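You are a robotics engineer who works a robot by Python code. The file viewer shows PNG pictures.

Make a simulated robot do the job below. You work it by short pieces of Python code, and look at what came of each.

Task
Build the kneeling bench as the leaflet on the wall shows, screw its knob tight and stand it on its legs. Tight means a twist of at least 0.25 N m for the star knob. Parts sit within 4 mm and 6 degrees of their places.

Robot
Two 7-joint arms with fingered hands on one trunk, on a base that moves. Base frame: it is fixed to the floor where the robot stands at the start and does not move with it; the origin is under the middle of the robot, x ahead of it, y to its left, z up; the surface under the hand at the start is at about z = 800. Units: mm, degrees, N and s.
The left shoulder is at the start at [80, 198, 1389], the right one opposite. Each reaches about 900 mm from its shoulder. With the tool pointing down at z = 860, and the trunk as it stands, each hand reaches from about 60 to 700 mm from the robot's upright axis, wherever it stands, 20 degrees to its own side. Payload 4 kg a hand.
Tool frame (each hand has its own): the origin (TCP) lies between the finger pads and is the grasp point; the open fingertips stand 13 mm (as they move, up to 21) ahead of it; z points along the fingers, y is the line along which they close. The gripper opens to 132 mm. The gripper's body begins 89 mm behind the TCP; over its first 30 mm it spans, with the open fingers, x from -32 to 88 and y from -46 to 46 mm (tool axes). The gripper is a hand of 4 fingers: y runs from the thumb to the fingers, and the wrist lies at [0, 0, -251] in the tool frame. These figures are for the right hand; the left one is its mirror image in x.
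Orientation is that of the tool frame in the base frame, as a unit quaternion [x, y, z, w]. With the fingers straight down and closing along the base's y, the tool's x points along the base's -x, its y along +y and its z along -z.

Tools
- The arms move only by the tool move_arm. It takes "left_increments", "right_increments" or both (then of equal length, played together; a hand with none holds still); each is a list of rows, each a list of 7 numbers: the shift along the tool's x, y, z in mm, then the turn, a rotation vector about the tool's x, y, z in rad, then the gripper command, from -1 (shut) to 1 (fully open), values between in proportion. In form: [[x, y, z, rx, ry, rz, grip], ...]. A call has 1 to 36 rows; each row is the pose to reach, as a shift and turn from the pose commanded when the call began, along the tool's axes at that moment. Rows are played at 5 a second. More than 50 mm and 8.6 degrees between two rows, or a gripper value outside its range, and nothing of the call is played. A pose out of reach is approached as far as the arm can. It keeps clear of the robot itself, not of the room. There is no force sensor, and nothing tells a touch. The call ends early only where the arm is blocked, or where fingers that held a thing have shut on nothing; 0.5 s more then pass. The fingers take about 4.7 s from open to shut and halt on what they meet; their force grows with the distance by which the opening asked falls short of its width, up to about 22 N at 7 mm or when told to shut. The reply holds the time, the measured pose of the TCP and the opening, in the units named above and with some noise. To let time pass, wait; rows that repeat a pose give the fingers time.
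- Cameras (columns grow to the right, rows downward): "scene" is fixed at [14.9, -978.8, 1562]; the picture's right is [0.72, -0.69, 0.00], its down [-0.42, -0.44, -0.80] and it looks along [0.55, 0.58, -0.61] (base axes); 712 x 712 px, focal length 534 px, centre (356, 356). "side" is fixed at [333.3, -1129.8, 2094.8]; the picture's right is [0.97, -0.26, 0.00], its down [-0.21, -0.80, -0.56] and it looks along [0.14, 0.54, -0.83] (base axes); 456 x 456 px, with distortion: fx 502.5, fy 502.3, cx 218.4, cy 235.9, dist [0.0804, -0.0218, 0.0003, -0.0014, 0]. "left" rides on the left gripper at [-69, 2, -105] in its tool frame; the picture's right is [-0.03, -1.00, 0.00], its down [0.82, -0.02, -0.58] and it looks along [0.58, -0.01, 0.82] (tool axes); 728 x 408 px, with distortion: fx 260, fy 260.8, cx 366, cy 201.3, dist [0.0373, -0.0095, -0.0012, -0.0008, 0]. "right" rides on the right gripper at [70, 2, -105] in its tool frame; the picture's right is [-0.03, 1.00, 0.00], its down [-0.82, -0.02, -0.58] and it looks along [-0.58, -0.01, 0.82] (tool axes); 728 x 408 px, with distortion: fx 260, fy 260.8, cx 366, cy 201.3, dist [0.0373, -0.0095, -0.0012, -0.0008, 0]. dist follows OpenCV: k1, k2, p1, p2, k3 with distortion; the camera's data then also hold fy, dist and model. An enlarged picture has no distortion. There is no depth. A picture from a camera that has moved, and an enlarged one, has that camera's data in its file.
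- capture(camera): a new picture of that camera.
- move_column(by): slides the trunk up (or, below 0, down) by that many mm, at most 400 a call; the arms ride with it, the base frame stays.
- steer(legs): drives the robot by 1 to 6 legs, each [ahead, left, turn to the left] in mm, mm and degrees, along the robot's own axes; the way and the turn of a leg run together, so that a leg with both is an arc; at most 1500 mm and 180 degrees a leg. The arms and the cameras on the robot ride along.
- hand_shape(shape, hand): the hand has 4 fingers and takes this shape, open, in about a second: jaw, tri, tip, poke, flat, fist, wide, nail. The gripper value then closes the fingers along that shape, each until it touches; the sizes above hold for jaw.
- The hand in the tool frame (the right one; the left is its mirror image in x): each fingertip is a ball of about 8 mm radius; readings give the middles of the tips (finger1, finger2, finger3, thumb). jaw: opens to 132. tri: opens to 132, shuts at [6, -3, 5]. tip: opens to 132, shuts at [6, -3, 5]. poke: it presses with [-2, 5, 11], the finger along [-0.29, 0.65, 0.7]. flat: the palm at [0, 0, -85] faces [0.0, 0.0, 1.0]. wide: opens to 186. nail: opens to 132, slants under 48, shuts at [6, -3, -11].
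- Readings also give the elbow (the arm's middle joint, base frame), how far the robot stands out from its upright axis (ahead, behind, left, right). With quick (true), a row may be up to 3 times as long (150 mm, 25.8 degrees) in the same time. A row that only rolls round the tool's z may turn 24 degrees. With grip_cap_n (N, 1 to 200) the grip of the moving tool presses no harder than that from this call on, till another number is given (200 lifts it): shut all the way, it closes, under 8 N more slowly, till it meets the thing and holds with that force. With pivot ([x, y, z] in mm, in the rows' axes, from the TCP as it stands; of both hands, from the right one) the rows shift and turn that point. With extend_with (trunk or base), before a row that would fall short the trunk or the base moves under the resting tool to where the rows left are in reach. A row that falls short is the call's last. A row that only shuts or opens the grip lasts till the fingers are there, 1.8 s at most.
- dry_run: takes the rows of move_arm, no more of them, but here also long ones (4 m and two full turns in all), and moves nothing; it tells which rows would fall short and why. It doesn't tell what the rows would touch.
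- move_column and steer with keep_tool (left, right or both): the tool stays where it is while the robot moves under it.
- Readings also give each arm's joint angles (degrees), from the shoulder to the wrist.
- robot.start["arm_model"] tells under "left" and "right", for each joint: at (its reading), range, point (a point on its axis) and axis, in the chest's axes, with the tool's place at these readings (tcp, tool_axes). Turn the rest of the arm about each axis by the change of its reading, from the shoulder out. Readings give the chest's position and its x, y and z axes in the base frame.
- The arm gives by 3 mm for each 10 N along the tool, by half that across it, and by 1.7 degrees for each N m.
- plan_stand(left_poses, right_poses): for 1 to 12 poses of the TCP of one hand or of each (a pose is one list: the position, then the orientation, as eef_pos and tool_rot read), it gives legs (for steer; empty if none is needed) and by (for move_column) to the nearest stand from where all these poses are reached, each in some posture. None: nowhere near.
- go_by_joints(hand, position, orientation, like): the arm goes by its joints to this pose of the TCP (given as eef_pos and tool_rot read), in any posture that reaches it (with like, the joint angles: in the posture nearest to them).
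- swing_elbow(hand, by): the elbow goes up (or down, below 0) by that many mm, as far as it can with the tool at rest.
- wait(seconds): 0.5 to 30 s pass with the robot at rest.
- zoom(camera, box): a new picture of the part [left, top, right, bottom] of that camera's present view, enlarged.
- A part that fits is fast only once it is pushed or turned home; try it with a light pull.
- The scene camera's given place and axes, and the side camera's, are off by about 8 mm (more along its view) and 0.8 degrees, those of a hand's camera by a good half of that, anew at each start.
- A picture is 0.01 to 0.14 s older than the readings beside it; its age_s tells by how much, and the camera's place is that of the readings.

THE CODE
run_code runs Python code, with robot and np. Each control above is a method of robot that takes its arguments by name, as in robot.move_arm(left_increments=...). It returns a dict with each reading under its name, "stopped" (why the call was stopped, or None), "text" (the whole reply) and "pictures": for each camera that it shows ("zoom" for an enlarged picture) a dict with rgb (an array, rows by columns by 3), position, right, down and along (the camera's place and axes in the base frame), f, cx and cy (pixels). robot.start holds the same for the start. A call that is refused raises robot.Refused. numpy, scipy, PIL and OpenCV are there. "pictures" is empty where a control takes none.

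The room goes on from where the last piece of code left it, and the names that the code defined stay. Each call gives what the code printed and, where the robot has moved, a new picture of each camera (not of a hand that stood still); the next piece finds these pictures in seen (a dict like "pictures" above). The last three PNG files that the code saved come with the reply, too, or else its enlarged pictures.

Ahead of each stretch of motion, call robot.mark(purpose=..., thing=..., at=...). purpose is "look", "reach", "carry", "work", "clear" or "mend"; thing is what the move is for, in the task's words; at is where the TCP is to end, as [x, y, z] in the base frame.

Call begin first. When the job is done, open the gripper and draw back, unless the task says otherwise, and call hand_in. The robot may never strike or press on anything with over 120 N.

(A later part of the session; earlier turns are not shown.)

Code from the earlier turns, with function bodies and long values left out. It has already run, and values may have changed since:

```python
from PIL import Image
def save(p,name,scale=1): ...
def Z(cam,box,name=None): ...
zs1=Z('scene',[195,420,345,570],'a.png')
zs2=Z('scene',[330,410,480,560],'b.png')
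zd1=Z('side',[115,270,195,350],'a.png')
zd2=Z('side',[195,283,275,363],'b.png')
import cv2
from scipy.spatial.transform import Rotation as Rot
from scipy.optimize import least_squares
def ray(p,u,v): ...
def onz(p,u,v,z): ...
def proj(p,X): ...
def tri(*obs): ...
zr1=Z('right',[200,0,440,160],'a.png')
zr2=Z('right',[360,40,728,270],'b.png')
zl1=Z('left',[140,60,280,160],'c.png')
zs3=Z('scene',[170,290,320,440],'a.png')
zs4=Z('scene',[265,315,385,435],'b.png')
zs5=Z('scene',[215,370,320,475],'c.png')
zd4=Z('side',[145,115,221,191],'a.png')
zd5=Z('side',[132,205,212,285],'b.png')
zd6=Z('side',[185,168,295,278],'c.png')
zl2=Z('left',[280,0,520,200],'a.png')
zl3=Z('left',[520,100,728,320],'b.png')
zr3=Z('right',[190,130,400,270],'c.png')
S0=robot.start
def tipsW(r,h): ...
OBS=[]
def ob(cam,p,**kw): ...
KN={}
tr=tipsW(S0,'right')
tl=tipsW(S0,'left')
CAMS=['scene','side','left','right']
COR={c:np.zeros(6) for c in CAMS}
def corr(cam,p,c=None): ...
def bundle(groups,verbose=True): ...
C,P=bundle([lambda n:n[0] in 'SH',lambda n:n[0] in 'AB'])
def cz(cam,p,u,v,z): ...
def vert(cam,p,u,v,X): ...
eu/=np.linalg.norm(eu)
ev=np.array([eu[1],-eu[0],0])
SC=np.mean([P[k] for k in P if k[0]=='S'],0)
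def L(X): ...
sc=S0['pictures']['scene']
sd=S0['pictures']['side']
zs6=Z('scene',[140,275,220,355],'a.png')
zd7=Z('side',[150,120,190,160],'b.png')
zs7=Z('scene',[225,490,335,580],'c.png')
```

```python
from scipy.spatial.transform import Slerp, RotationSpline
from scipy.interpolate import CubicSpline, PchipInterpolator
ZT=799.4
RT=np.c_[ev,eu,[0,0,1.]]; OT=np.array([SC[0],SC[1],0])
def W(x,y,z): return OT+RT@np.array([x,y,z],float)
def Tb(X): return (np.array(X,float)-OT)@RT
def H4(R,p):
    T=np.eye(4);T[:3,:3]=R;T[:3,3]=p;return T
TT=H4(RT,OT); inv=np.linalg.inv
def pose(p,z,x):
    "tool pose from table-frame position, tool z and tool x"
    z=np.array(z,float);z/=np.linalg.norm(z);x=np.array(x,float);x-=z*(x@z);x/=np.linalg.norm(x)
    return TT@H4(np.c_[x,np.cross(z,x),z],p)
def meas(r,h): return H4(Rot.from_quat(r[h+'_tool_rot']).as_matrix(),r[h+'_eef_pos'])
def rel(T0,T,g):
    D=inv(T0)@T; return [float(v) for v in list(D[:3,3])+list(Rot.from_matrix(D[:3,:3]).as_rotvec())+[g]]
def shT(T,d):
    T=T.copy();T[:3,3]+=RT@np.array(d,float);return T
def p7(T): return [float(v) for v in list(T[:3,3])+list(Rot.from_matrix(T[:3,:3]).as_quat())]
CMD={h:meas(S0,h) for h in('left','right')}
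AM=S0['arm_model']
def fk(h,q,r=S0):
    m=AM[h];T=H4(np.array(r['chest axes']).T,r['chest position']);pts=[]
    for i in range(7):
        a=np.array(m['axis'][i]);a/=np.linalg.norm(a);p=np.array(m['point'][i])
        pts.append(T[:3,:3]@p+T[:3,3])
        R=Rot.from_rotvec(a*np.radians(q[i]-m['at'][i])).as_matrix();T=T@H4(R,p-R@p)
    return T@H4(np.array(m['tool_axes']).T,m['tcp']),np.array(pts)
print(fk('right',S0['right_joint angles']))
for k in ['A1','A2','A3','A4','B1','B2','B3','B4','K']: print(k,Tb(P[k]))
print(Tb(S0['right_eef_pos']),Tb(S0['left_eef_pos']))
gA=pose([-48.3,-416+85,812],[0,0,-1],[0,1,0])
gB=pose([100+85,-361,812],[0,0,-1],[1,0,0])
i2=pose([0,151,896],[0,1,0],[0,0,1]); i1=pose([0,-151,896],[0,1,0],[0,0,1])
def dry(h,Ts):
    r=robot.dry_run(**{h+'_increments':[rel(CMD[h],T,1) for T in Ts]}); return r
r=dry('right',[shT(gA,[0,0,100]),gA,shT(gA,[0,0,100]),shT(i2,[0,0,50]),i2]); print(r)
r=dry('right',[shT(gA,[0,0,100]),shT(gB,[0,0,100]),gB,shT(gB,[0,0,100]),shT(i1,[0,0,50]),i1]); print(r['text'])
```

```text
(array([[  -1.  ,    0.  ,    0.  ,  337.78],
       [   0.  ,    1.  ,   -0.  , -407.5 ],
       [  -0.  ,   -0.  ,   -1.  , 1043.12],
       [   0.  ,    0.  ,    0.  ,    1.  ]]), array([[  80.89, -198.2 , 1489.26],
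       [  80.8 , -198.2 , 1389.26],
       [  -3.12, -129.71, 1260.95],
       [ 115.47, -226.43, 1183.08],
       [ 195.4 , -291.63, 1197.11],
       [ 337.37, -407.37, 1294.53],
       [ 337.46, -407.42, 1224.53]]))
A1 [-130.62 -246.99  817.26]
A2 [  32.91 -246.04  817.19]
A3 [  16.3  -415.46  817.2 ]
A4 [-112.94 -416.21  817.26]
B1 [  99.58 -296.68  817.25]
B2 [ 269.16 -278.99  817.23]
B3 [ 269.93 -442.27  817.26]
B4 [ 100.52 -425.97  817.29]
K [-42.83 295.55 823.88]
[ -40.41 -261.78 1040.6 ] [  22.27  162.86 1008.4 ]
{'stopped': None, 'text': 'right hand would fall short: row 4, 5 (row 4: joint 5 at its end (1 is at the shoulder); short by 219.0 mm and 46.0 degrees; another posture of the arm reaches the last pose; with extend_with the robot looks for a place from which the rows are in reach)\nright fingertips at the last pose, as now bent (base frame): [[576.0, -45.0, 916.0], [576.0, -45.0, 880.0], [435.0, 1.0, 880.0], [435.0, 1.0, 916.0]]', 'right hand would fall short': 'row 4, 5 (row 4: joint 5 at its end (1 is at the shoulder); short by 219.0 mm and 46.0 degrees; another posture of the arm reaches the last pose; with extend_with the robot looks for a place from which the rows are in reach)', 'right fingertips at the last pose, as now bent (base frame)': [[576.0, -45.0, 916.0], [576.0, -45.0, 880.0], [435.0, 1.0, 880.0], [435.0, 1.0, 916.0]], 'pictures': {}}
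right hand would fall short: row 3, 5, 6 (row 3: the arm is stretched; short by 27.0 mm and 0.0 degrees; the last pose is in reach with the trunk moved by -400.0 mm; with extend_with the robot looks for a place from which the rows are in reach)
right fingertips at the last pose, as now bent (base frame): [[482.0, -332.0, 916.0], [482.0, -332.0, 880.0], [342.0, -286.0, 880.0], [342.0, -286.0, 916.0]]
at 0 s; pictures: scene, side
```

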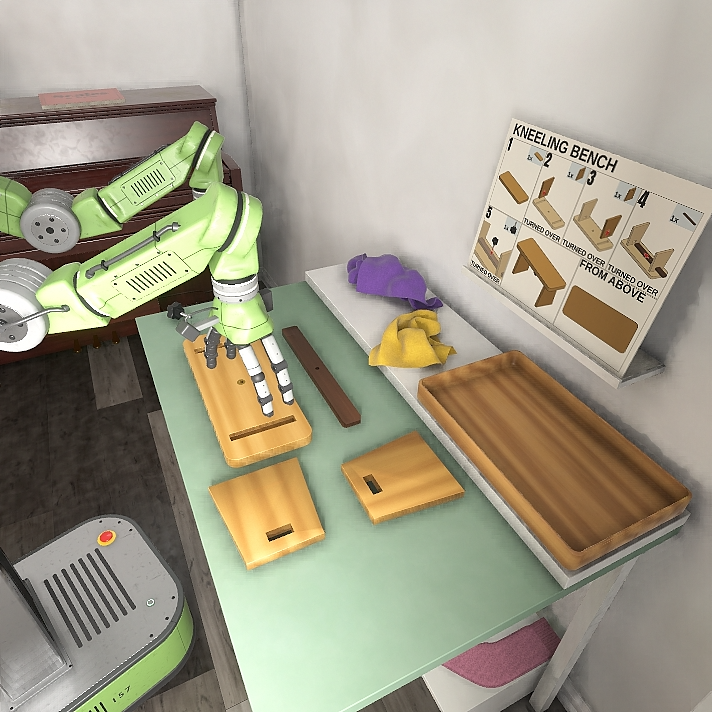

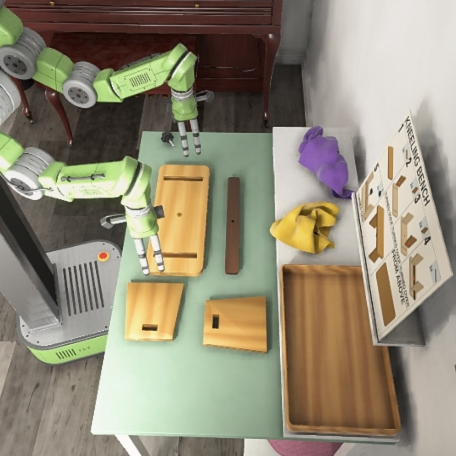

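```python
def rodr(a,t):
    K=np.array([[0,-a[2],a[1]],[a[2],0,-a[0]],[-a[1],a[0],0]]);return np.eye(3)+np.sin(t)*K+(1-np.cos(t))*K@K
MD={}
for h in AM:
    m=AM[h];ax=np.array(m['axis']);ax/=np.linalg.norm(ax,axis=1)[:,None]
    tcp=np.array(m['tcp'])+np.array(m['tool_axes'][2])*2.5
    MD[h]=(ax,np.array(m['point']),np.array(m['at']),np.array(m['range']),H4(Rot.from_matrix(np.array(m['tool_axes']).T).as_matrix(),tcp))
def chest(x=0,y=0,hd=0,dz=0):
    R=rodr([0,0,1],np.radians(hd));return H4(R,np.array([x,y,1389.1+dz])+R@[3.5,-2.1,0])
def chest_of(r): return H4(np.array(r['chest axes']).T,r['chest position'])
def fk(h,q,Ch):
    ax,pt,at,rg,T0=MD[h];R=Ch[:3,:3].copy();t=Ch[:3,3].copy();ps=np.zeros((7,3));As=np.zeros((7,3))
    for i in range(7):
        ps[i]=R@pt[i]+t;As[i]=R@ax[i];Ri=rodr(ax[i],np.radians(q[i]-at[i]));t=t+R@(pt[i]-Ri@pt[i]);R=R@Ri
    return H4(R,t)@T0,ps,As
def ik(h,T,q0,Ch,it=60,cen=0.05):
    rg=MD[h][3];q=np.array(q0,float);mid=rg.mean(1);hw=(rg[:,1]-rg[:,0])/2
    for k in range(it):
        Tc,ps,As=fk(h,q,Ch);e=np.r_[(T[:3,3]-Tc[:3,3])/300,cv2.Rodrigues(T[:3,:3]@Tc[:3,:3].T)[0].ravel()]
        J=np.r_[np.cross(As,Tc[:3,3]-ps).T/300,As.T]
        n=np.linalg.norm(e)
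        if n<1e-4 and k>5: break
        if n>.3:e*=.3/n
        u=(q-mid)/hw;w=np.ones(7)
        for _ in range(3):
            Jw=J*w;Ji=Jw.T@inv(Jw@Jw.T+1e-4*np.eye(6));dq=w*(Ji@e+(np.eye(7)-Ji@Jw)@(-cen*u**3*(k<it-8)))
            qn=q+np.degrees(dq);bad=(qn<rg[:,0])|(qn>rg[:,1])
            if not bad.any():break
            w[bad]=0
        q=np.clip(qn,rg[:,0],rg[:,1])
    return q,n
rng=np.random.default_rng(0)
def allik(h,T,Ch,N=30):
    rg=MD[h][3];out=[]
    for _ in range(N):
        q,n=ik(h,T,rng.uniform(rg[:,0]*.8,rg[:,1]*.8),Ch,cen=.2)
        if n<2e-3:
            m=min((q-rg[:,0]).min(),(rg[:,1]-q).min());out.append((m,q))
    out.sort(key=lambda a:-a[0]);res=[]
    for m,q in out:
        if all(np.abs(q-r)[4:].max()>50 for r in res):res.append(q)
    return res
o2=pose([0,151,875],[0,-1,0],[0,0,-1])
for dz in (0,-150,-300):
    print('dz',dz)
    for n,h,T in [('gA','right',gA),('gB','right',gB),('i2','right',i2),('i1','right',i1),('o2','left',o2)]:
        for q in allik(h,T,chest(dz=dz),16): print('  ',n,q.round(),Tb(fk(h,q,chest(dz=dz))[1][3]).round(),Tb(fk(h,q,chest(dz=dz))[1][5]).round())
```

```text
dz 0
   gA [  50.  -16.   38.   71.   37. -114.    5.] [-308. -168. 1086.] [ -48. -331. 1066.]
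   gA [ 50.   2.   0.  96. 138. 122. 106.] [-309. -168. 1056.] [ -48. -331. 1066.]
   i2 [  12.    3.   20.   37.  125. -102.    1.] [-244. -131. 1081.] [  -0. -103.  896.]
   i2 [  12.   10.    1.   52. -118.  101.  121.] [-254. -132. 1067.] [  -0. -103.  896.]
dz -150
   gA [  50.  -30.   73.   67.   55. -142.   23.] [-302. -172.  996.] [ -48. -331. 1066.]
   gB [  40.   39.   23.   35.   41. -120.  109.] [ -99. -245. 1063.] [ 185. -361. 1066.]
   gB [  40.   37.   33.   24.  142.  115. -150.] [ -99. -245. 1082.] [ 185. -361. 1066.]
   i2 [  12.  -11.   25.   78.  121. -101.   33.] [-304. -137.  921.] [   0. -103.  896.]
   i2 [  12.   -9.   22.   80. -121.  101.  152.] [-305. -138.  918.] [  -0. -103.  896.]
   o2 [   2.   27.   20.   26.  138. -140.   36.] [-263.  309. 1001.] [  0. 405. 875.]
   o2 [   2.   27.   17.   29. -150.  140.  108.] [-266.  308.  996.] [  0. 405. 875.]
dz -300
   gB [  40.   41.   50.   17.   53. -139.  121.] [ -93. -247. 1003.] [ 185. -361. 1066.]
   gB [  40.   41.   54.   11.  129.  135. -163.] [ -95. -246. 1014.] [ 185. -361. 1066.]
   i2 [  12.  -12.   34.   95.  118. -102.   60.] [-285. -135.  785.] [   0. -103.  896.]
   i2 [  12.  -33.   75.   63. -123.  101.  164.] [-302. -137.  849.] [  -0. -103.  896.]
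   o2 [   2.   26.    9.   71. -138.  140.  143.] [-284.  301.  822.] [  0. 405. 875.]
   o2 [   2.   10.   54.   31.  147. -142.   61.] [-289.  300.  882.] [  0. 405. 875.]
at 0 s; pictures: none, as the robot has not moved
```

```python
zl4=Z('left',[340,40,440,110],'a.png')
zl5=Z('left',[310,110,410,180],'b.png')
zs8=Z('scene',[222,400,302,460],'c.png')
cs=lambda cam,p:corr(cam,p)
Kt,e1=tri((cs('scene',zs6),457,378),(cs('side',zd7),278,299),(cs('left',zl1),458.5,204))
Kh,e2=tri((cs('scene',zs6),368,343),(cs('side',zd7),224.5,231),(cs('left',zl1),343,233))
print(Tb(Kt),e1,Tb(Kh),e2,np.linalg.norm(Kt-Kh),(Kt-Kh)@RT/np.linalg.norm(Kt-Kh))
```

```text
[-42.21 295.   823.43] [0.3, 0.1, 0.3] [-61.28 324.37 822.88] [0.4, 0.3, 0.4] 35.02543909960428 [ 0.54 -0.84  0.02]
at 0 s; pictures: a.png, b.png, c.png
```

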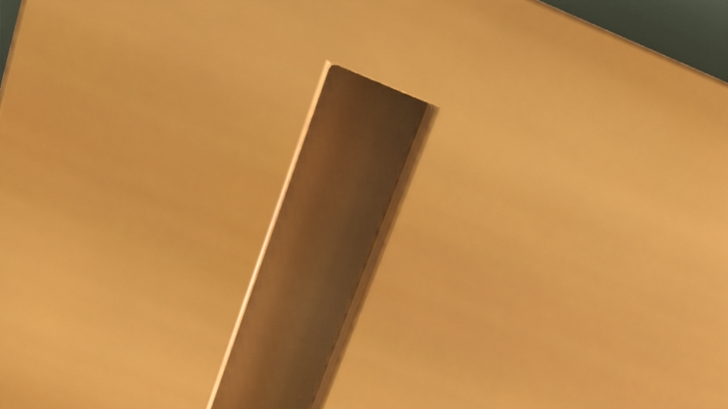

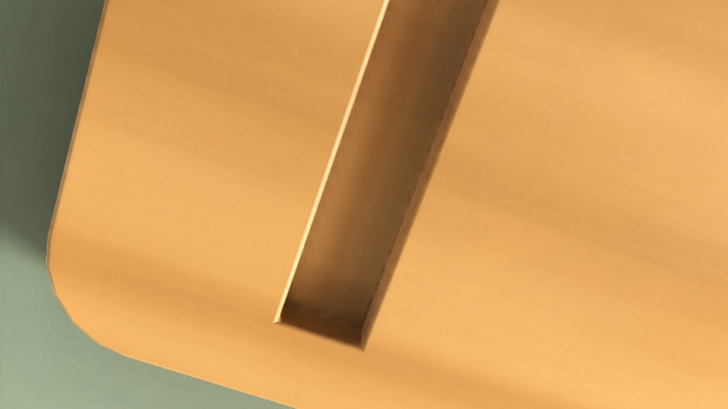

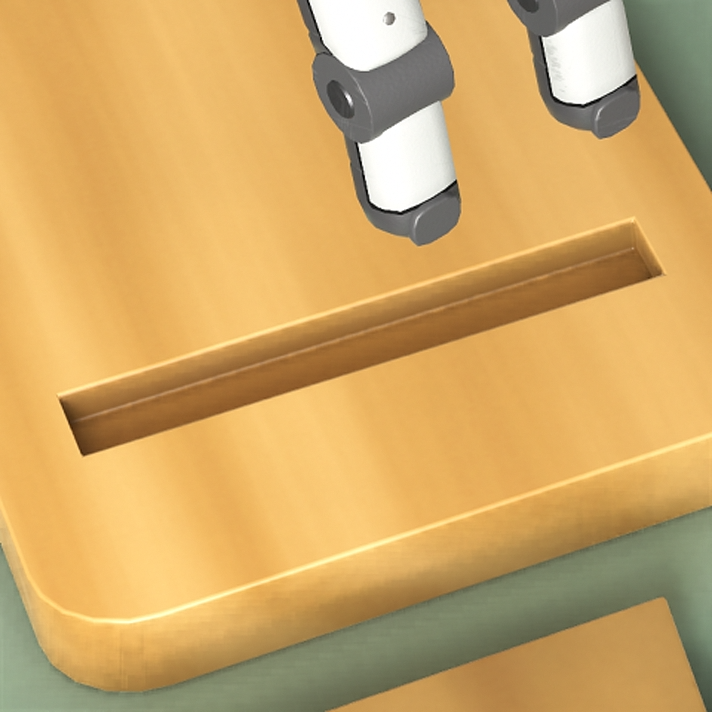

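```python
def draw(cam,p,polys,name,scale=1,cols=None,crop=None):
    im=np.ascontiguousarray(p['rgb'].copy())
    if scale!=1: im=cv2.resize(im,None,fx=scale,fy=scale,interpolation=cv2.INTER_CUBIC)
    q=corr(cam,p)
    for i,pl in enumerate(polys):
        pl=np.atleast_2d(pl)
        if ((pl-q['position'])@q['along']).min()<5: continue
        uv=proj(q,pl)*scale-.5; col=cols[i] if cols else (255,0,0)
        if len(uv)==1: cv2.drawMarker(im,tuple(int(round(a)) for a in uv[0]),col,cv2.MARKER_CROSS,9,1)
        else: cv2.polylines(im,[np.round(uv*16).astype(np.int32)],False,col,1,cv2.LINE_AA,4)
    if crop: im=im[crop[1]:crop[3],crop[0]:crop[2]]
    Image.fromarray(im).save(name)
def ap(T,X): return np.atleast_2d(np.array(X,float))@T[:3,:3].T+T[:3,3]
def knob_polys(T,Rk=27,rk=20,hub=13,Lh=16,Lk=18):
    # frame: origin at hub face, z toward stud tip, x to a lobe
    a=np.linspace(0,2*np.pi,91);out=[]
    for r,z in [(4,35),(4,0),(hub,0),(hub,-Lh)]: out.append(ap(T,np.c_[r*np.cos(a),r*np.sin(a),z+0*a]))
    r=(Rk+rk)/2+(Rk-rk)/2*np.cos(5*a)
    for z in(-Lh,-Lh-Lk): out.append(ap(T,np.c_[r*np.cos(a),r*np.sin(a),z+0*a]))
    return out
ka=(Kt-Kh)@RT; ka[2]=0
TK=pose(Tb(Kh)+[0,0,.3],ka,[0,0,1])
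draw('scene',zs6,knob_polys(TK),'a.png',2,crop=(400,400,1000,900)); draw('side',zd7,knob_polys(TK),'b.png',3,crop=(300,300,950,1000)); draw('left',zl1,knob_polys(TK),'c.png',2,crop=(300,250,1000,700))
```

```text
at 0 s; pictures: a.png, b.png, c.png
```

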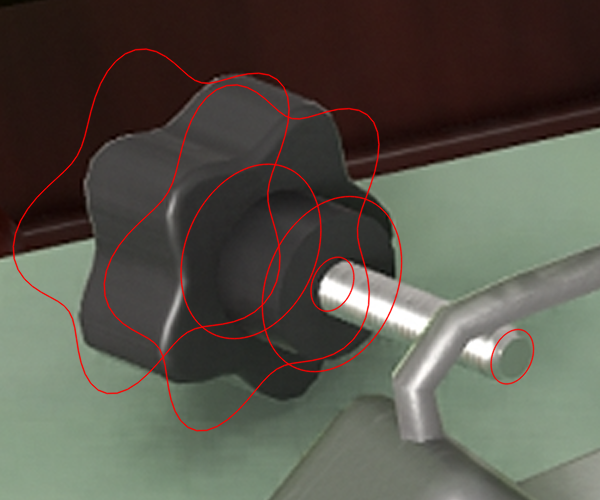

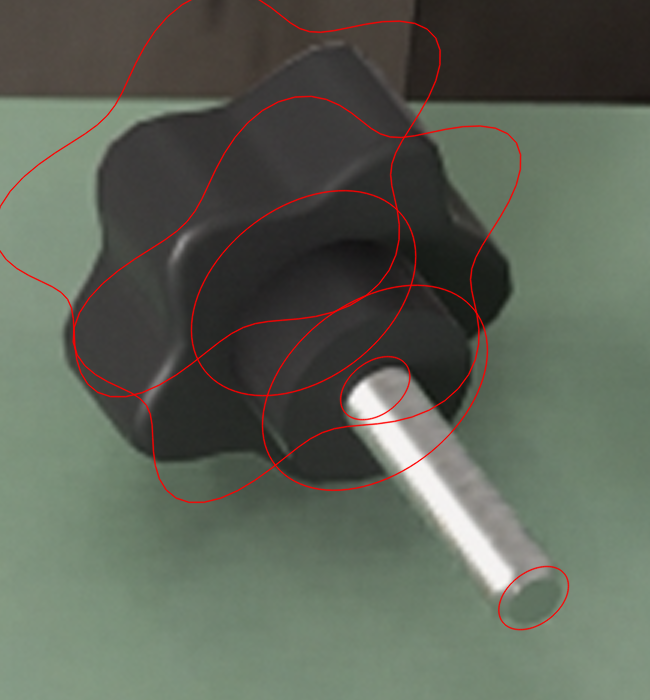

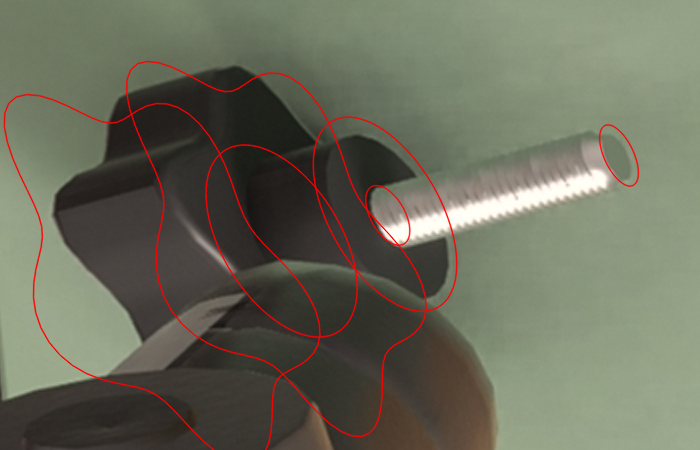

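```python
def knob_polys(T,Rk=25,rk=20,hub=11,Lh=12,Lk=16):
    a=np.linspace(0,2*np.pi,91);out=[]
    for r,z in [(4,35),(4,0),(hub,0),(hub,-Lh)]: out.append(ap(T,np.c_[r*np.cos(a),r*np.sin(a),z+0*a]))
    r=(Rk+rk)/2-(Rk-rk)/2*np.cos(6*a)   # x points to a valley
    for z in(-Lh,-Lh-Lk): out.append(ap(T,np.c_[r*np.cos(a),r*np.sin(a),z+0*a]))
    return out
draw('scene',zs6,knob_polys(TK),'a.png',2,crop=(400,400,1000,900)); draw('side',zd7,knob_polys(TK),'b.png',3,crop=(300,300,950,1000)); draw('left',zl1,knob_polys(TK),'c.png',2,crop=(300,250,1000,700))
```

```text
at 0 s; pictures: a.png, b.png, c.png
```

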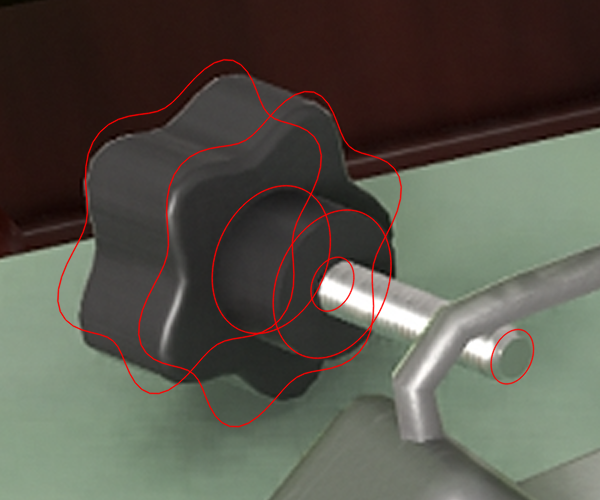

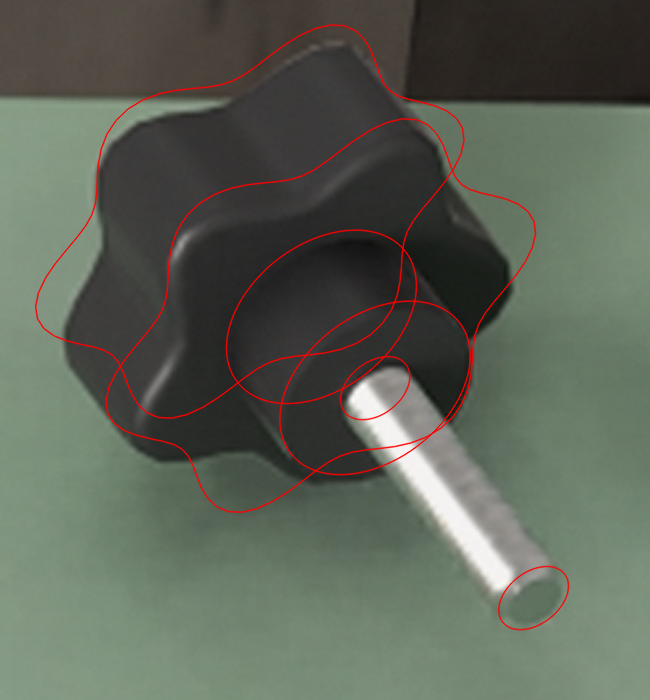

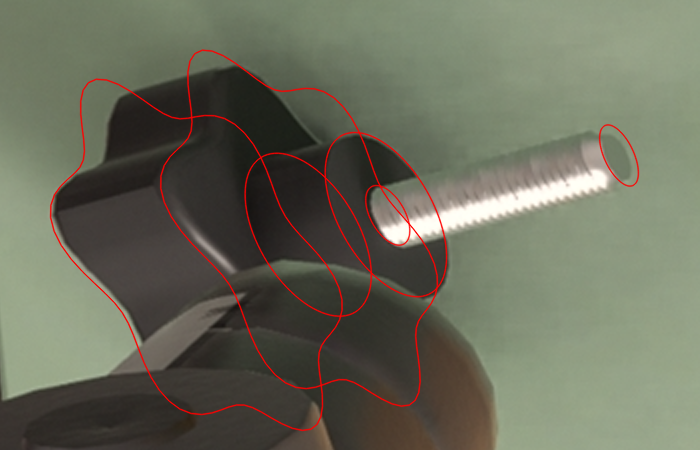

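```python
HD=np.degrees(np.arctan2(ev[1],ev[0]))
def stance(x,y,hd=0,dz=0):
    p=W(x,y,0);return chest(p[0],p[1],HD+hd,dz)
ku=ka/np.linalg.norm(ka)
def knobgrasp(th,yaw=0):
    u=rodr([0,0,1],np.radians(yaw))@ku
    return pose(Tb(Kh)-ku*25+[0,0,5],u*np.cos(np.radians(th))-np.array([0,0,1])*np.sin(np.radians(th)),[0,0,-1])
qR=[50,-30,73,67,55,-142,23];qRi=[12,0,25,70,121,-110,33];qLi=[2,27,20,26,-138,140,-36]
keys=[('gA','right',gA,qR),('gA+80','right',shT(gA,[0,0,80]),qR),('i2','right',i2,qRi),('gB','right',gB,[40,39,23,35,41,-120,109]),('gB+60','right',shT(gB,[0,0,60]),[40,39,23,35,41,-120,109]),('i1','right',i1,qRi),('i1+50','right',shT(i1,[0,0,50]),qRi),
('rail0','right',pose([0,-510,842],[0,0,-1],[0,-1,0]),qR),
('knob','left',knobgrasp(12),qLi),('screw','left',pose([0,0,880],[0,0,-1],[0,1,0]),[0,0,50,60,-55,140,0]),('o2','left',o2,qLi)]
for st in [(-490,0,0,-150),(-490,0,0,-220),(-490,-60,0,-180),(-520,0,0,-200)]:
    Ch=stance(*st);print(st)
    for n,h,T,q0 in keys:
        q,e=ik(h,T,q0,Ch,cen=.2);print('  ',n,q.round(),round(e,3),Tb(fk(h,q,Ch)[1][3]).round())
for n,T in [('knob',knobgrasp(12)),('o2',o2),('screw',pose([0,0,880],[0,0,-1],[0,1,0]))]:
    print(n,[q.round() for q in allik('left',T,stance(-490,0,0,-200),20)])
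print('piano',[Tb(cz('side',sd,*uv,z)) for uv,z in [((70,146),0),((266,122),0),((60,35),700),((280,30),700)]])
print('base',[Tb(cz('side',sd,*uv,z)) for uv,z in [((108,340),300),((30,350),300),((118,250),300)]])
```

```text
(-490, 0, 0, -150)
   gA [  20.  -24.   74.   58.   52. -138.   32.] 0.0 [-331. -227. 1007.]
   gA+80 [  20.  -27.   92.   49.   64. -153.   44.] 0.0 [-323. -230. 1052.]
   i2 [-13.   4.  21.  65. 117. -92.  27.] 0.0 [-297. -172.  935.]
   gB [  15.   60.    4.   23.   33. -106.  108.] 0.0 [-107. -281. 1117.]
   gB+60 [  15.   55.   17.   24.   40. -119.  115.] 0.0 [-111. -280. 1127.]
   i1 [  27.    6.   39.   36.  154. -158.   59.] 0.0 [-264. -272.  980.]
   i1+50 [  27.    0.   51.   36.  159. -159.   67.] 0.0 [-271. -268.  995.]
   rail0 [  45.   -2.   77.   21.   39. -105.  157.] 0.329 [-291. -315. 1064.]
   knob [  60.  -13.   50.   44. -159.  146.  108.] 0.155 [-363.  277.  963.]
   screw [-26.   0.  63.  54. 109. 161. 135.] 0.0 [-259.  125. 1026.]
   o2 [  27.   13.   20.   48. -164.  159.  101.] 0.0 [-264.  270.  956.]
(-490, 0, 0, -220)
   gA [  20.  -27.   90.   51.   63. -151.   42.] 0.0 [-324. -230.  975.]
   gA+80 [  20.  -25.   87.   60.   63. -151.   43.] 0.212 [-321. -231.  970.]
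   i2 [-13.   1.  28.  73. 115. -92.  39.] 0.0 [-298. -173.  871.]
   gB [  15.   55.   19.   24.   41. -121.  116.] 0.0 [-111. -280. 1061.]
   gB+60 [  15.   56.   27.   20.   47. -130.  121.] 0.0 [-109. -280. 1091.]
   i1 [  27.    1.   45.   47.  162. -159.   74.] 0.0 [-274. -267.  913.]
   i1+50 [  27.    1.   48.   53.  164. -157.   81.] 0.0 [-273. -267.  919.]
   rail0 [  44.    0.   86.   16.   42. -113.  162.] 0.335 [-285. -317. 1026.]
   knob [  60.  -19.   61.   49. -158.  149.  116.] 0.144 [-368.  267.  908.]
   screw [-26.  18.  27.  82. 107. 163. 132.] 0.301 [-233.  112.  916.]
   o2 [  27.   10.   24.   61. -158.  160.  115.] 0.0 [-274.  265.  884.]
(-490, -60, 0, -180)
   gA [  11.  -30.   83.   59.   57. -144.   46.] 0.0 [-340. -272.  991.]
   gA+80 [  11.  -28.   84.   64.   74. -164.   63.] 0.089 [-329. -275.  999.]
   i2 [-21.   6.  22.  65. 112. -82.  27.] 0.0 [-287. -212.  912.]
   gB [  10.   48.   21.   26.   39. -117.  119.] 0.0 [-118. -309. 1074.]
   gB+60 [  10.   48.   30.   23.   45. -127.  125.] 0.0 [-117. -309. 1100.]
   i1 [  20.    3.   28.   61.  146. -142.   58.] 0.0 [-288. -302.  918.]
   i1+50 [  20.    1.   33.   67.  148. -141.   66.] 0.0 [-288. -302.  923.]
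   rail0 [  39.  -12.   88.   23.   41. -110.  165.] 0.328 [-302. -345. 1040.]
   knob [  63.   11.   -3.   91. -152.  144.  127.] 0.257 [-368.  217.  883.]
   screw [-18.  10.  26.  90. 106. 164. 124.] 0.241 [-260.   87.  929.]
   o2 [  32.   24.   -4.   70. -157.  158.  112.] 0.128 [-274.  221.  910.]
(-520, 0, 0, -200)
   gA [  19.  -18.   82.   47.   58. -145.   39.] 0.0 [-330. -235.  988.]
   gA+80 [  19.  -14.   85.   47.   61. -150.   43.] 0.148 [-317. -240. 1005.]
   i2 [-12.   8.  24.  65. 117. -93.  34.] 0.0 [-300. -168.  899.]
   gB [  15.   75.   -8.   22.   34. -106.  109.] 0.028 [-120. -282. 1112.]
   gB+60 [  15.   85.  -13.   18.   36. -110.  111.] 0.006 [-112. -284. 1159.]
   i1 [  25.   14.   28.   49.  156. -154.   67.] 0.0 [-277. -275.  926.]
   i1+50 [  25.   12.   32.   55.  159. -153.   75.] 0.0 [-278. -274.  931.]
   rail0 [  42.    6.   78.   15.   41. -108.  160.] 0.353 [-300. -324. 1042.]
   knob [  57.  -10.   79.    6. -164.  141.  104.] 0.0 [-364.  314.  996.]
   screw [-24.   7.  71.  39. 108. 162. 132.] 0.0 [-262.  118. 1025.]
   o2 [  25.   12.   37.   35. -159.  154.  108.] 0.0 [-271.  276.  943.]
knob [array([  61.,  -16.,   76.,   20.,  135., -152.,   45.])]
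o2 [array([  27.,    1.,   54.,   27.,  155., -159.,   60.]), array([  27.,   11.,   21.,   60., -160.,  160.,  112.])]
screw [array([ -26.,   -3.,   87.,   30.,   64., -152.,   89.])]
piano [array([-783.27, 1081.81,    0.  ]), array([ 342.26, 1314.51,    0.  ]), array([-644.34, 1091.17,  700.  ]), array([ 357.96, 1160.08,  700.  ])]
base [array([-292.41, -211.73,  300.  ]), array([-574.11, -258.16,  300.  ]), array([-318.45,  192.49,  300.  ])]
at 0 s; pictures: none, as the robot has not moved
```

```python
Xb,e=tri((cs('scene',zs3),489,96),(cs('side',zd5),184,70)); print(ap(inv(meas(S0,'right')),Xb),e)
zs9=Z('scene',[0,110,320,430]); 
T,ps,As=fk('right',S0['right_joint angles'],chest_of(S0))
def circ(c,n,r):
    n=np.array(n,float)/np.linalg.norm(n);a=np.cross(n,[.3,.5,.8]);a/=np.linalg.norm(a);b=np.cross(n,a);t=np.linspace(0,2*np.pi,49)[:,None]
    return c+r*(np.cos(t)*a+np.sin(t)*b)
cp=cs('scene',zs9)['position']
draw('scene',zs9,[ps,circ(ps[5],ps[5]-cp,55),circ(ps[3],ps[3]-cp,60)],'a.png')
zd9=Z('side',[0,20,230,280]); cp=cs('side',zd9)['position']
T,pl,As=fk('left',S0['left_joint angles'],chest_of(S0))
draw('side',zd9,[ps,pl,circ(ps[5],ps[5]-cp,55),circ(ps[3],ps[3]-cp,60),circ(pl[5],pl[5]-cp,55)],'b.png',2)
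qL=[61,-16,76,20,135,-152,45]
for st in [(-480,-50,0,0),(-480,-50,0,-150)]:
    Ch=stance(*st);print(st)
    for n,h,T,q0 in [('hovA','right',pose([-48,-326,1030+st[3]],[0,0,-1],[0,1,0]),qR),('stb','left',pose([-70,350,1120+st[3]],[.45,-.6,-.65],[0,0,-1]),qL),('rail0','right',pose([0,-520,842],[0,0,-1],[0,-1,0]),[30,0,70,50,50,-130,-150]),('railg','right',pose([169,-177,808],[0,0,-1],[0,-1,0]),[30,0,70,50,50,-130,-150])]+keys[:7]:
        q,e=ik(h,T,q0,Ch,cen=.2);print('  ',n,q.round(),round(e,3),Tb(fk(h,q,Ch)[1][3]).round())
```

```text
[[ -52.34   -5.28 -104.02]] [0.4, 0.4]
(-480, -50, 0, 0)
   hovA [  12.  -34.   92.   57.   63. -152.   51.] 0.0 [-334. -263. 1191.]
   stb [  59.  -19.   91.   38.  127. -163.   76.] 0.032 [-339.  245. 1212.]
   rail0 [  33.   24.    1.   72.   41. -122. -169.] 0.06 [-253. -343. 1101.]
   railg [  -7.   55.  -10.   26.   24.  -83. -149.] 0.04 [-120. -213. 1199.]
   gA [  13.  -20.   49.   61.   35. -110.   22.] 0.0 [-345. -261. 1102.]
   gA+80 [  13.  -27.   63.   64.   44. -125.   31.] 0.0 [-347. -261. 1126.]
   i2 [-20.  38.  -9.  19. 130. -89. -17.] 0.012 [-194. -173. 1130.]
   gB [ 11.  56.  -8.  23.  23. -80. 102.] 0.085 [-116. -303. 1210.]
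   gB+60 [ 11.  65. -12.  21.  26. -87. 105.] 0.011 [ -97. -307. 1246.]
   i1 [  22.   40.  -11.   19.  124. -133.    5.] 0.018 [-194. -329. 1132.]
   i1+50 [  21.   17.   11.   38.  136. -141.   30.] 0.0 [-248. -308. 1099.]
(-480, -50, 0, -150)
   hovA [  12.  -34.   92.   57.   63. -152.   51.] 0.0 [-334. -263. 1041.]
   stb [  59.  -19.   91.   38.  127. -163.   76.] 0.032 [-339.  245. 1062.]
   rail0 [  34.    5.   59.   45.   54. -140. -160.] 0.0 [-248. -351. 1031.]
   railg [  -7.   35.   31.   29.   40. -117. -133.] 0.0 [-136. -215. 1069.]
   gA [  13.  -31.   77.   63.   53. -139.   40.] 0.0 [-341. -262. 1004.]
   gA+80 [  13.  -34.   93.   56.   67. -156.   54.] 0.0 [-331. -264. 1045.]
   i2 [-20.   5.  20.  64. 114. -83.  23.] 0.0 [-286. -207.  936.]
   gB [  11.   46.   20.   28.   38. -114.  117.] 0.0 [-116. -303. 1086.]
   gB+60 [  11.   44.   30.   26.   44. -124.  123.] 0.0 [-116. -303. 1108.]
   i1 [  21.    3.   26.   58.  147. -145.   55.] 0.0 [-282. -294.  945.]
   i1+50 [  21.    1.   31.   64.  150. -145.   64.] 0.0 [-286. -293.  948.]
at 0 s; pictures: a.png, b.png
```

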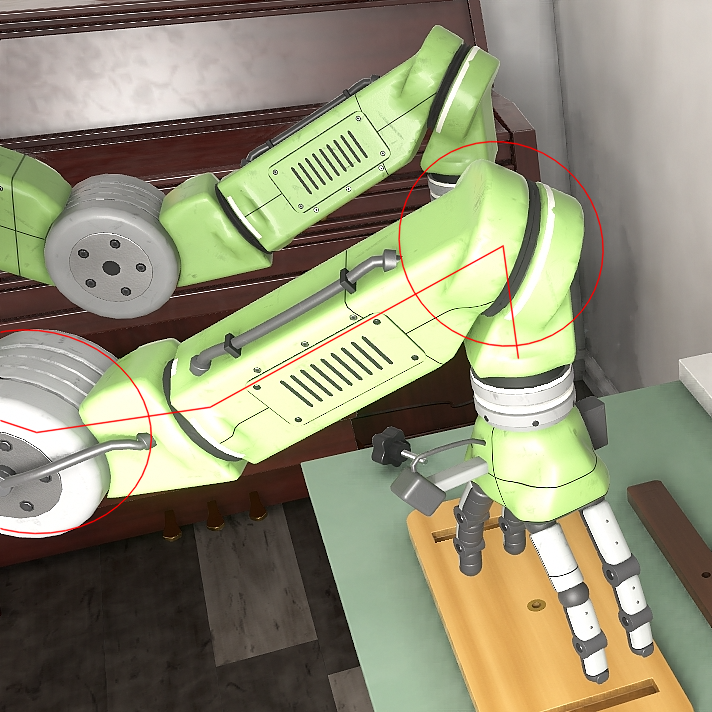

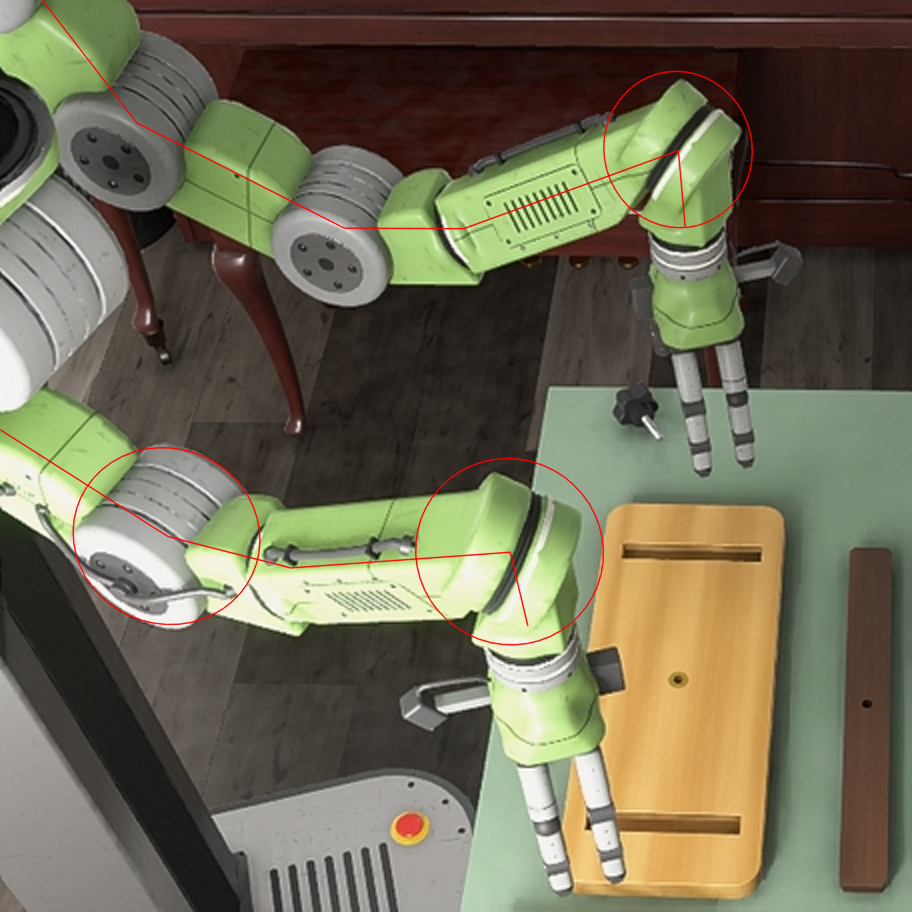

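```python
LAST=S0
def show(r,hs=('left','right')):
    print('t',r['clock'],'stopped',r['stopped'],'base',r['robot x, y, heading'],'chest z',r['chest position'][2])
    for h in hs:
        M=meas(r,h);D=inv(CMD[h])@M
        print(' ',h,Tb(M[:3,3]),'err tool',D[:3,3],np.degrees(Rot.from_matrix(D[:3,:3]).as_rotvec()),'w',r[h+'_gripper_width'],'q',np.round(r[h+'_joint angles']))
def arc_to(r,x,y,hd=0):
    bx,by,bh=r['robot x, y, heading'];d=(W(x,y,0)-[bx,by,0])@rodr([0,0,1],np.radians(bh));t=np.radians(HD+hd-bh)
    V=np.eye(2) if abs(t)<1e-4 else np.array([[np.sin(t),-(1-np.cos(t))],[1-np.cos(t),np.sin(t)]])/t
    return [float(v) for v in list(np.linalg.solve(V,d[:2]))+[np.degrees(t)]]
def mark(purpose,thing,T):
    T=np.array(T);robot.mark(purpose=purpose,thing=thing,at=[float(round(v,1)) for v in (T[:3,3] if T.ndim==2 else T)])
hovA=pose([-48.4,-331,1030],[0,0,-1],[0,1,0]); stb=pose([-40,310,1085],[.5,-.65,-.55],[0,0,-1])
print(ik('left',stb,qL,stance(-480,-50)))
mark('reach','first leg',gA)
r=robot.steer(legs=[arc_to(S0,-480,-50)]); CMD={h:meas(r,h) for h in CMD}; show(r); R_steer=r
r=robot.go_by_joints(hand='right',position=p7(hovA)[:3],orientation=p7(hovA)[3:],like=[12,-30,85,57,63,-150,51]); CMD['right']=hovA; show(r); print(r['text'])
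```

```text
(array([  55.11,  -24.91,   90.  ,   36.79,  115.31, -144.49,   57.78]), np.float64(2.2047181935674453e-05))
t 2.0 stopped None base [-16.3, -70.7, -17.1] chest z 1388.7
  left [  49.84  -68.67 1008.4 ] err tool [0. 0. 0.] [-0. -0.  0.] w 131.7 q [ -26.   21.   29.   68.  107.  163. -137.]
  right [-134.33 -455.88 1041.  ] err tool [0. 0. 0.] [-0. -0. -0.] w 132.2 q [ 39. -40.  91.  67. 106. 163. -23.]
Traceback (most recent call last):
  File "code17", line 18, in <module>
    r=robot.go_by_joints(hand='right',position=p7(hovA)[:3],orientation=p7(hovA)[3:],like=[12,-30,85,57,63,-150,51]); CMD['right']=hovA; show(r); print(r['text'])
Refused: it found no way there; nothing moved
at 2 s; pictures: scene, right, left, side
```

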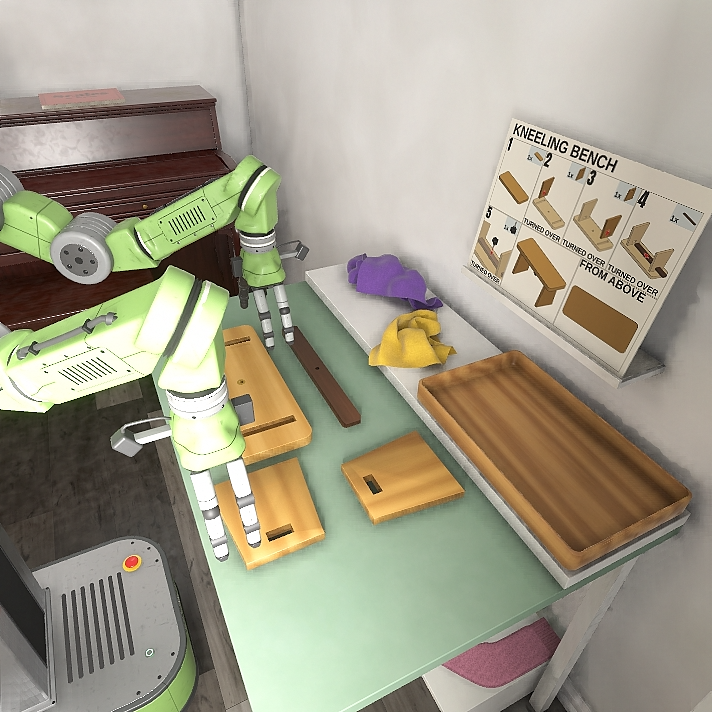

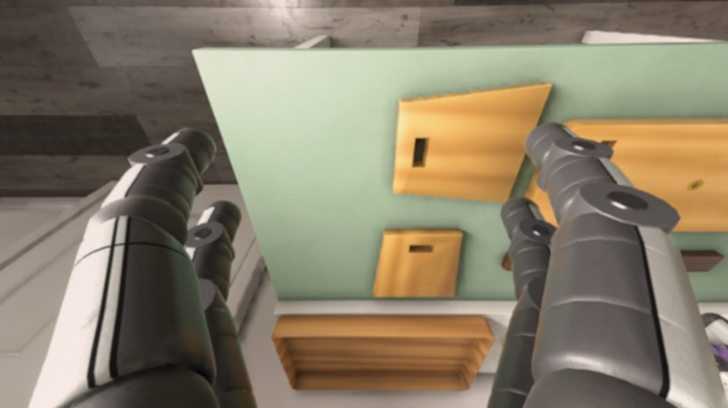

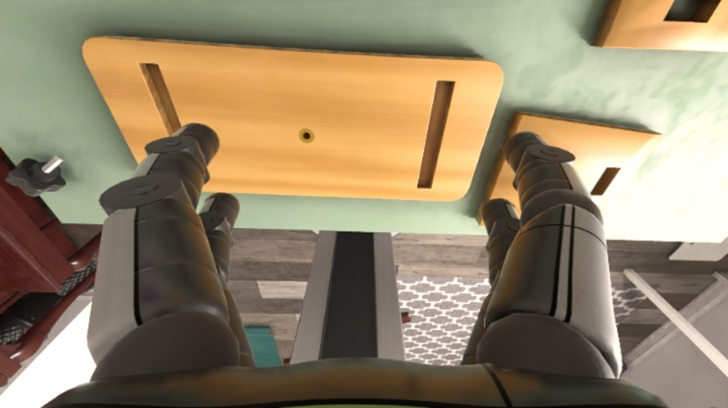

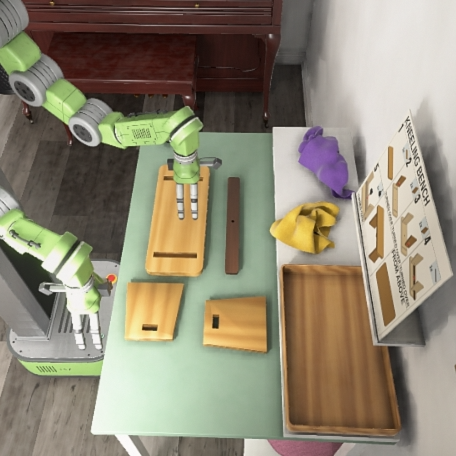

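```python
from scipy.ndimage import map_coordinates, gaussian_filter1d
def prism(poly,t,holes=(),skip=(),vert=True):
    "edges (a,b,n1,n2) of a prism, outline CCW in xy, z from -t to 0"
    E=[];up=np.array([0,0,1.])
    def loop(pl,sg,bottom):
        pl=np.c_[np.array(pl,float),np.zeros(len(pl))];n=len(pl);ns=[]
        for i in range(n):
            d=pl[(i+1)%n]-pl[i];ns.append(sg*np.array([d[1],-d[0],0])/np.linalg.norm(d))
        for i in range(n):
            a,b=pl[i],pl[(i+1)%n]
            if sg>0 and i in skip: continue
            E.append((a,b,up,ns[i],sg))
            if bottom:E.append((a-up*t,b-up*t,-up,ns[i],sg))
            if sg>0 and vert:E.append((a,a-up*t,ns[i-1],ns[i],sg))
    loop(poly,1,True)
    for hl,thru in holes: loop(hl,-1,thru)
    return E
def rect(x0,x1,y0,y1): return [(x0,y0),(x1,y0),(x1,y1),(x0,y1)]
D=dict(sx=86.8,sy=211.5,st=22.,sa=65.9,sb1=141.1,sb2=160.6,lw0=64.8,lw1=81.8,lh=169.5,lt=18.,ww=21.1,w0=21.6,w1=40.,rw=20.,rl=185.,rt=16.,zt=799.4)
def edges(kind,D):
    if kind=='seat':
        x,y,c=D['sx'],D['sy'],28
        return prism([(-x+c,-y),(x-c,-y),(x,-y+c),(x,y-c),(x-c,y),(-x+c,y),(-x,y-c),(-x,-y+c)],D['st'],[(rect(-D['sa'],D['sa'],D['sb1'],D['sb2']),0),(rect(-D['sa'],D['sa'],-D['sb2'],-D['sb1']),0)],skip=(1,3,5,7),vert=False)
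    if kind=='leg':
        a,b,h=D['lw0'],D['lw1'],D['lh']
        return prism([(-a,0),(a,0),(a,11),(b,h),(-b,h),(-a,11)],D['lt'],[(rect(-D['ww'],D['ww'],D['w0'],D['w1']),1)])
    if kind=='rail':
        return prism(rect(-D['rw'],D['rw'],-D['rl']+8,D['rl']-8),D['rt'],skip=(0,2),vert=False)
def wood(c): return (c[0]>c[1]*1.08)&(c[1]>c[2]*1.15)&(c[0]>70)
def darkwood(c): return (c[0]>c[1]*1.12)&(c[0]>25)
def find_edges(cam,p,kind,T,w=5,step=14,crease=True,mask=None,thr=4):
    q=corr(cam,p);im=p['rgb'].astype(np.float32);Hh,Ww=im.shape[:2];out=[];cl=ap(inv(T),q['position'])[0]
    for k,(a,b,n1,n2,sg) in enumerate(edges(kind,D)):
        v=cl-(a+b)/2;v/=np.linalg.norm(v);f1,f2=v@n1,v@n2
        if f1<=0 and f2<=0: continue
        if sg<0 and f1<=0: continue
        cr=f1>0 and f2>0
        if cr and (not crease or min(f1,f2)<.25): continue
        Ln=np.linalg.norm(b-a);ts=np.linspace(2.5/Ln,1-2.5/Ln,max(2,int(Ln/1.5)))
        X=ap(T,a+ts[:,None]*(b-a));ok=(X-q['position'])@q['along']>20
        if ok.sum()<2: continue
        ts=ts[ok];uv=proj(q,X[ok]);tg=np.gradient(uv,axis=0);tg/=np.linalg.norm(tg,axis=1)[:,None]+1e-9;last=None
        for t,u,g in zip(ts,uv,tg):
            m=w+5
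            if not(m<u[0]<Ww-m and m<u[1]<Hh-m):continue
            if last is not None and np.linalg.norm(u-last)<step:continue
            last=u
            if mask and not mask(k,t,u):continue
            n=np.array([-g[1],g[0]]);s=np.arange(-w-4,w+4.01,.5)
            pts=u[None,None]+s[:,None,None]*n+np.arange(-3,4)[None,:,None]*g-.5
            pr=np.stack([map_coordinates(im[...,c],[pts[...,1],pts[...,0]],order=1,mode='nearest').mean(1) for c in range(3)],1)
            gr=np.linalg.norm(gaussian_filter1d(pr,1.4,axis=0,order=1),axis=1)*2
            i=8+np.argmax(gr[8:-8])
            if gr[i]<thr or i in(8,len(gr)-9):continue
            tw=darkwood if kind=='rail' else wood
            if not(tw(pr[i-7]) or tw(pr[i+7])):continue
            d=(gr[i-1]-gr[i+1])/(2*(gr[i-1]-2*gr[i]+gr[i+1])-1e-9)
            out.append((k,t,*(u+n*(s[i]+.5*d)),*n,.4 if cr else 1.))
    return np.array(out).reshape(-1,7)
def eres(q,EA,T,o):
    k=o[:,0].astype(int);X=ap(T,EA[k,0]+o[:,1:2]*(EA[k,1]-EA[k,0]))
    return ((proj(q,X)-o[:,2:4])*o[:,4:6]).sum(1)*o[:,6]
def EAof(kind,D): return np.array([(e[0],e[1]) for e in edges(kind,D)])
def flat(x,y,z,a): return TT@H4(rodr([0,0,1],np.radians(a)),[x,y,z])
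FL={'seat':[0,0,0.],'A':[-48.3,-415.8,.33],'B':[100,-361.3,-89.67],'rail':[169,-17,.1]}
KIND={'seat':'seat','A':'leg','B':'leg','rail':'rail'};TH={'seat':'st','leg':'lt','rail':'rt'}
def flatT(n,FL,D): return flat(FL[n][0],FL[n][1],D['zt']+D[TH[KIND[n]]],FL[n][2])
PICS=[('scene',p,None) for p in(zs1,zs2,zs3,zs4,zs5,zs7)]+[('side',p,None) for p in(zd1,zd2,zd4,zd5,zd6)]
PICS+=[('left',p,'l0') for p in(zl2,zl3,zl4,zl5)]+[('right',p,'r0') for p in(zr1,zr2,zr3)]
PICS+=[('left',Z('left',b),'l1') for b in([70,20,320,200],[300,40,540,210],[480,90,680,230],[570,0,728,90])]
PICS+=[('right',Z('right',b),'r1') for b in([370,70,570,210],[350,210,520,310],[550,100,728,280])]
def ebundle(w=5):
    global FL
    EO=[]
    for cam,p,shot in PICS:
        for n in FL:
            o=find_edges(cam,p,KIND[n],flatT(n,FL,D),w)
            if len(o)>3:EO.append((cam,p,shot,n,o))
    shots=sorted({e[2] for e in EO if e[2]});dk=[k for k in D if k!='rl'];fn=list(FL)
    sc6=np.array([1,1,1,.001,.001,.001])
    x0=np.r_[np.concatenate([COR[c]/sc6 for c in CAMS]),np.zeros(6*len(shots)),[D[k] for k in dk],np.concatenate([FL[n] for n in fn])]
    def un(x):
        C={c:x[6*i:6*i+6]*sc6 for i,c in enumerate(CAMS)};j=24
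        Sx={s:x[j+6*i:j+6*i+6]*sc6 for i,s in enumerate(shots)};Sx[None]=np.zeros(6);j+=6*len(shots)
        Dd=dict(D);Dd.update(zip(dk,x[j:j+len(dk)]));j+=len(dk)
        return C,Sx,Dd,{n:x[j+3*i:j+3*i+3] for i,n in enumerate(fn)}
    def res(x,parts=False):
        C,Sx,Dd,F=un(x);EA={k:EAof(k,Dd) for k in TH};r=[]
        for cam,p,shot,n,o in EO: r.append(eres(corr(cam,p,C[cam]+Sx[shot]),EA[KIND[n]],flatT(n,F,Dd),o))
        if parts:return r
        r=np.concatenate(r);r=[np.sign(r)*np.sqrt(np.log1p((r/.6)**2))*.6]
        for cam,p,n,uv in OBS:
            if n in KN:r.append((proj(corr(cam,p,C[cam]),KN[n])[0]-uv)/3)
        for c in CAMS:
            s=1 if c in('scene','side') else .55
            r+=[C[c][:3]/(np.array([5,5,10])*s),C[c][3:]/(np.radians(.5)*s)]
        for s in shots:r.append(Sx[s]/[.4,.4,.4,.002,.002,.002])
        return np.concatenate(r)
    s=least_squares(res,x0,max_nfev=25);C,Sx,Dd,FL=un(s.x);COR.update(C);D.update(Dd)
    return s,Sx,[(e[0],e[2],e[3],len(r),round(float(np.median(np.abs(r))),2)) for e,r in zip(EO,res(s.x,True))]
import time;t0=time.time()
s,Sx,rep=ebundle(6);s,Sx,rep=ebundle(4);print(time.time()-t0)
print(rep);print({k:round(float(v),2) for k,v in D.items()});print(FL)
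for c in CAMS: print(c,COR[c][:3],np.degrees(COR[c][3:]))
for c in Sx: print(c,Sx[c][:3],np.degrees(Sx[c][3:]))
print('leaflet',[Tb(tri((cs('scene',sc),*a),(cs('side',sd),*b))[0]) for a,b in [((466,275),(358,193)),((620,380),(382,339)),((512,119),(412,110))]])
print('cloth',[Tb(tri((cs('scene',sc),*a),(cs('side',sd),*b))[0]) for a,b in [((369,365),(270,231)),((420,381),(283,266))]])
```

```text
17.508988618850708
[('scene', None, 'seat', 89, 0.05), ('scene', None, 'A', 139, 0.13), ('scene', None, 'B', 6, 0.6), ('scene', None, 'B', 169, 0.18), ('scene', None, 'seat', 99, 0.07), ('scene', None, 'seat', 33, 0.06), ('scene', None, 'seat', 139, 0.06), ('scene', None, 'A', 28, 0.16), ('scene', None, 'A', 121, 0.2), ('side', None, 'seat', 30, 0.07), ('side', None, 'A', 113, 0.14), ('side', None, 'B', 117, 0.16), ('side', None, 'seat', 59, 0.12), ('side', None, 'seat', 90, 0.17), ('side', None, 'A', 18, 0.09), ('side', None, 'seat', 47, 0.67), ('left', 'l0', 'seat', 75, 0.32), ('left', 'l0', 'seat', 56, 0.15), ('left', 'l0', 'A', 39, 0.21), ('left', 'l0', 'seat', 38, 0.28), ('left', 'l0', 'seat', 41, 0.34), ('right', 'r0', 'seat', 36, 0.29), ('right', 'r0', 'A', 74, 0.23), ('right', 'r0', 'B', 15, 0.08), ('right', 'r0', 'seat', 102, 0.16), ('right', 'r0', 'A', 16, 0.36), ('right', 'r0', 'seat', 14, 0.13), ('right', 'r0', 'A', 7, 0.28), ('right', 'r0', 'B', 97, 0.15), ('right', 'r0', 'rail', 6, 0.13), ('left', 'l1', 'seat', 96, 0.19), ('left', 'l1', 'seat', 109, 0.25), ('left', 'l1', 'A', 23, 0.19), ('left', 'l1', 'seat', 18, 0.24), ('left', 'l1', 'A', 54, 0.28), ('left', 'l1', 'B', 64, 0.25), ('right', 'r1', 'seat', 12, 0.09), ('right', 'r1', 'A', 120, 0.2), ('right', 'r1', 'B', 118, 0.2), ('right', 'r1', 'seat', 47, 0.08), ('right', 'r1', 'A', 29, 0.16), ('right', 'r1', 'B', 25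, 0.17)]
{'sx': 84.98, 'sy': 210.04, 'st': 20.6, 'sa': 65.49, 'sb1': 140.55, 'sb2': 159.6, 'lw0': 64.8, 'lw1': 81.89, 'lh': 169.7, 'lt': 17.02, 'ww': 21.03, 'w0': 22.16, 'w1': 40.26, 'rw': 19.13, 'rl': 185.0, 'rt': 18.2, 'zt': 801.04}
{'seat': array([-0.22, -1.85, -0.04]), 'A': array([ -48.55, -416.64,    0.17]), 'B': array([  99.4 , -362.18,  -89.66]), 'rail': array([ 143.65, 3081.51,    1.54])}
scene [-10.98  -6.29   7.67] [ 0.11  1.06 -0.63]
side [ 2.78 -2.18  0.01] [ 0.21 -0.23  1.25]
left [ 0.53  2.84 -0.62] [ 0.3  0.1 -0. ]
right [-1.25  1.62  8.61] [-0.15 -0.07 -0.62]
l0 [-0.01 -0.04  0.03] [ 0.01 -0.03  0.01]
l1 [ 0.02  0.1  -0.04] [ 0.04  0.04 -0.01]
r0 [0.05 0.16 0.33] [-0.05 -0.03 -0.06]
r1 [-0.08 -0.12 -0.29] [ 0.03  0.02 -0.05]
None [0. 0. 0.] [0. 0. 0.]
leaflet [array([520.23, -41.97, 989.73]), array([ 516.  , -479.96, 1012.57]), array([ 561.18,  -62.27, 1315.51])]
cloth [array([285.61, -45.5 , 807.05]), array([ 314.42, -211.24,  874.68])]
at 2 s; pictures: 041_zoom.png, 042_zoom.png, 043_zoom.png
```

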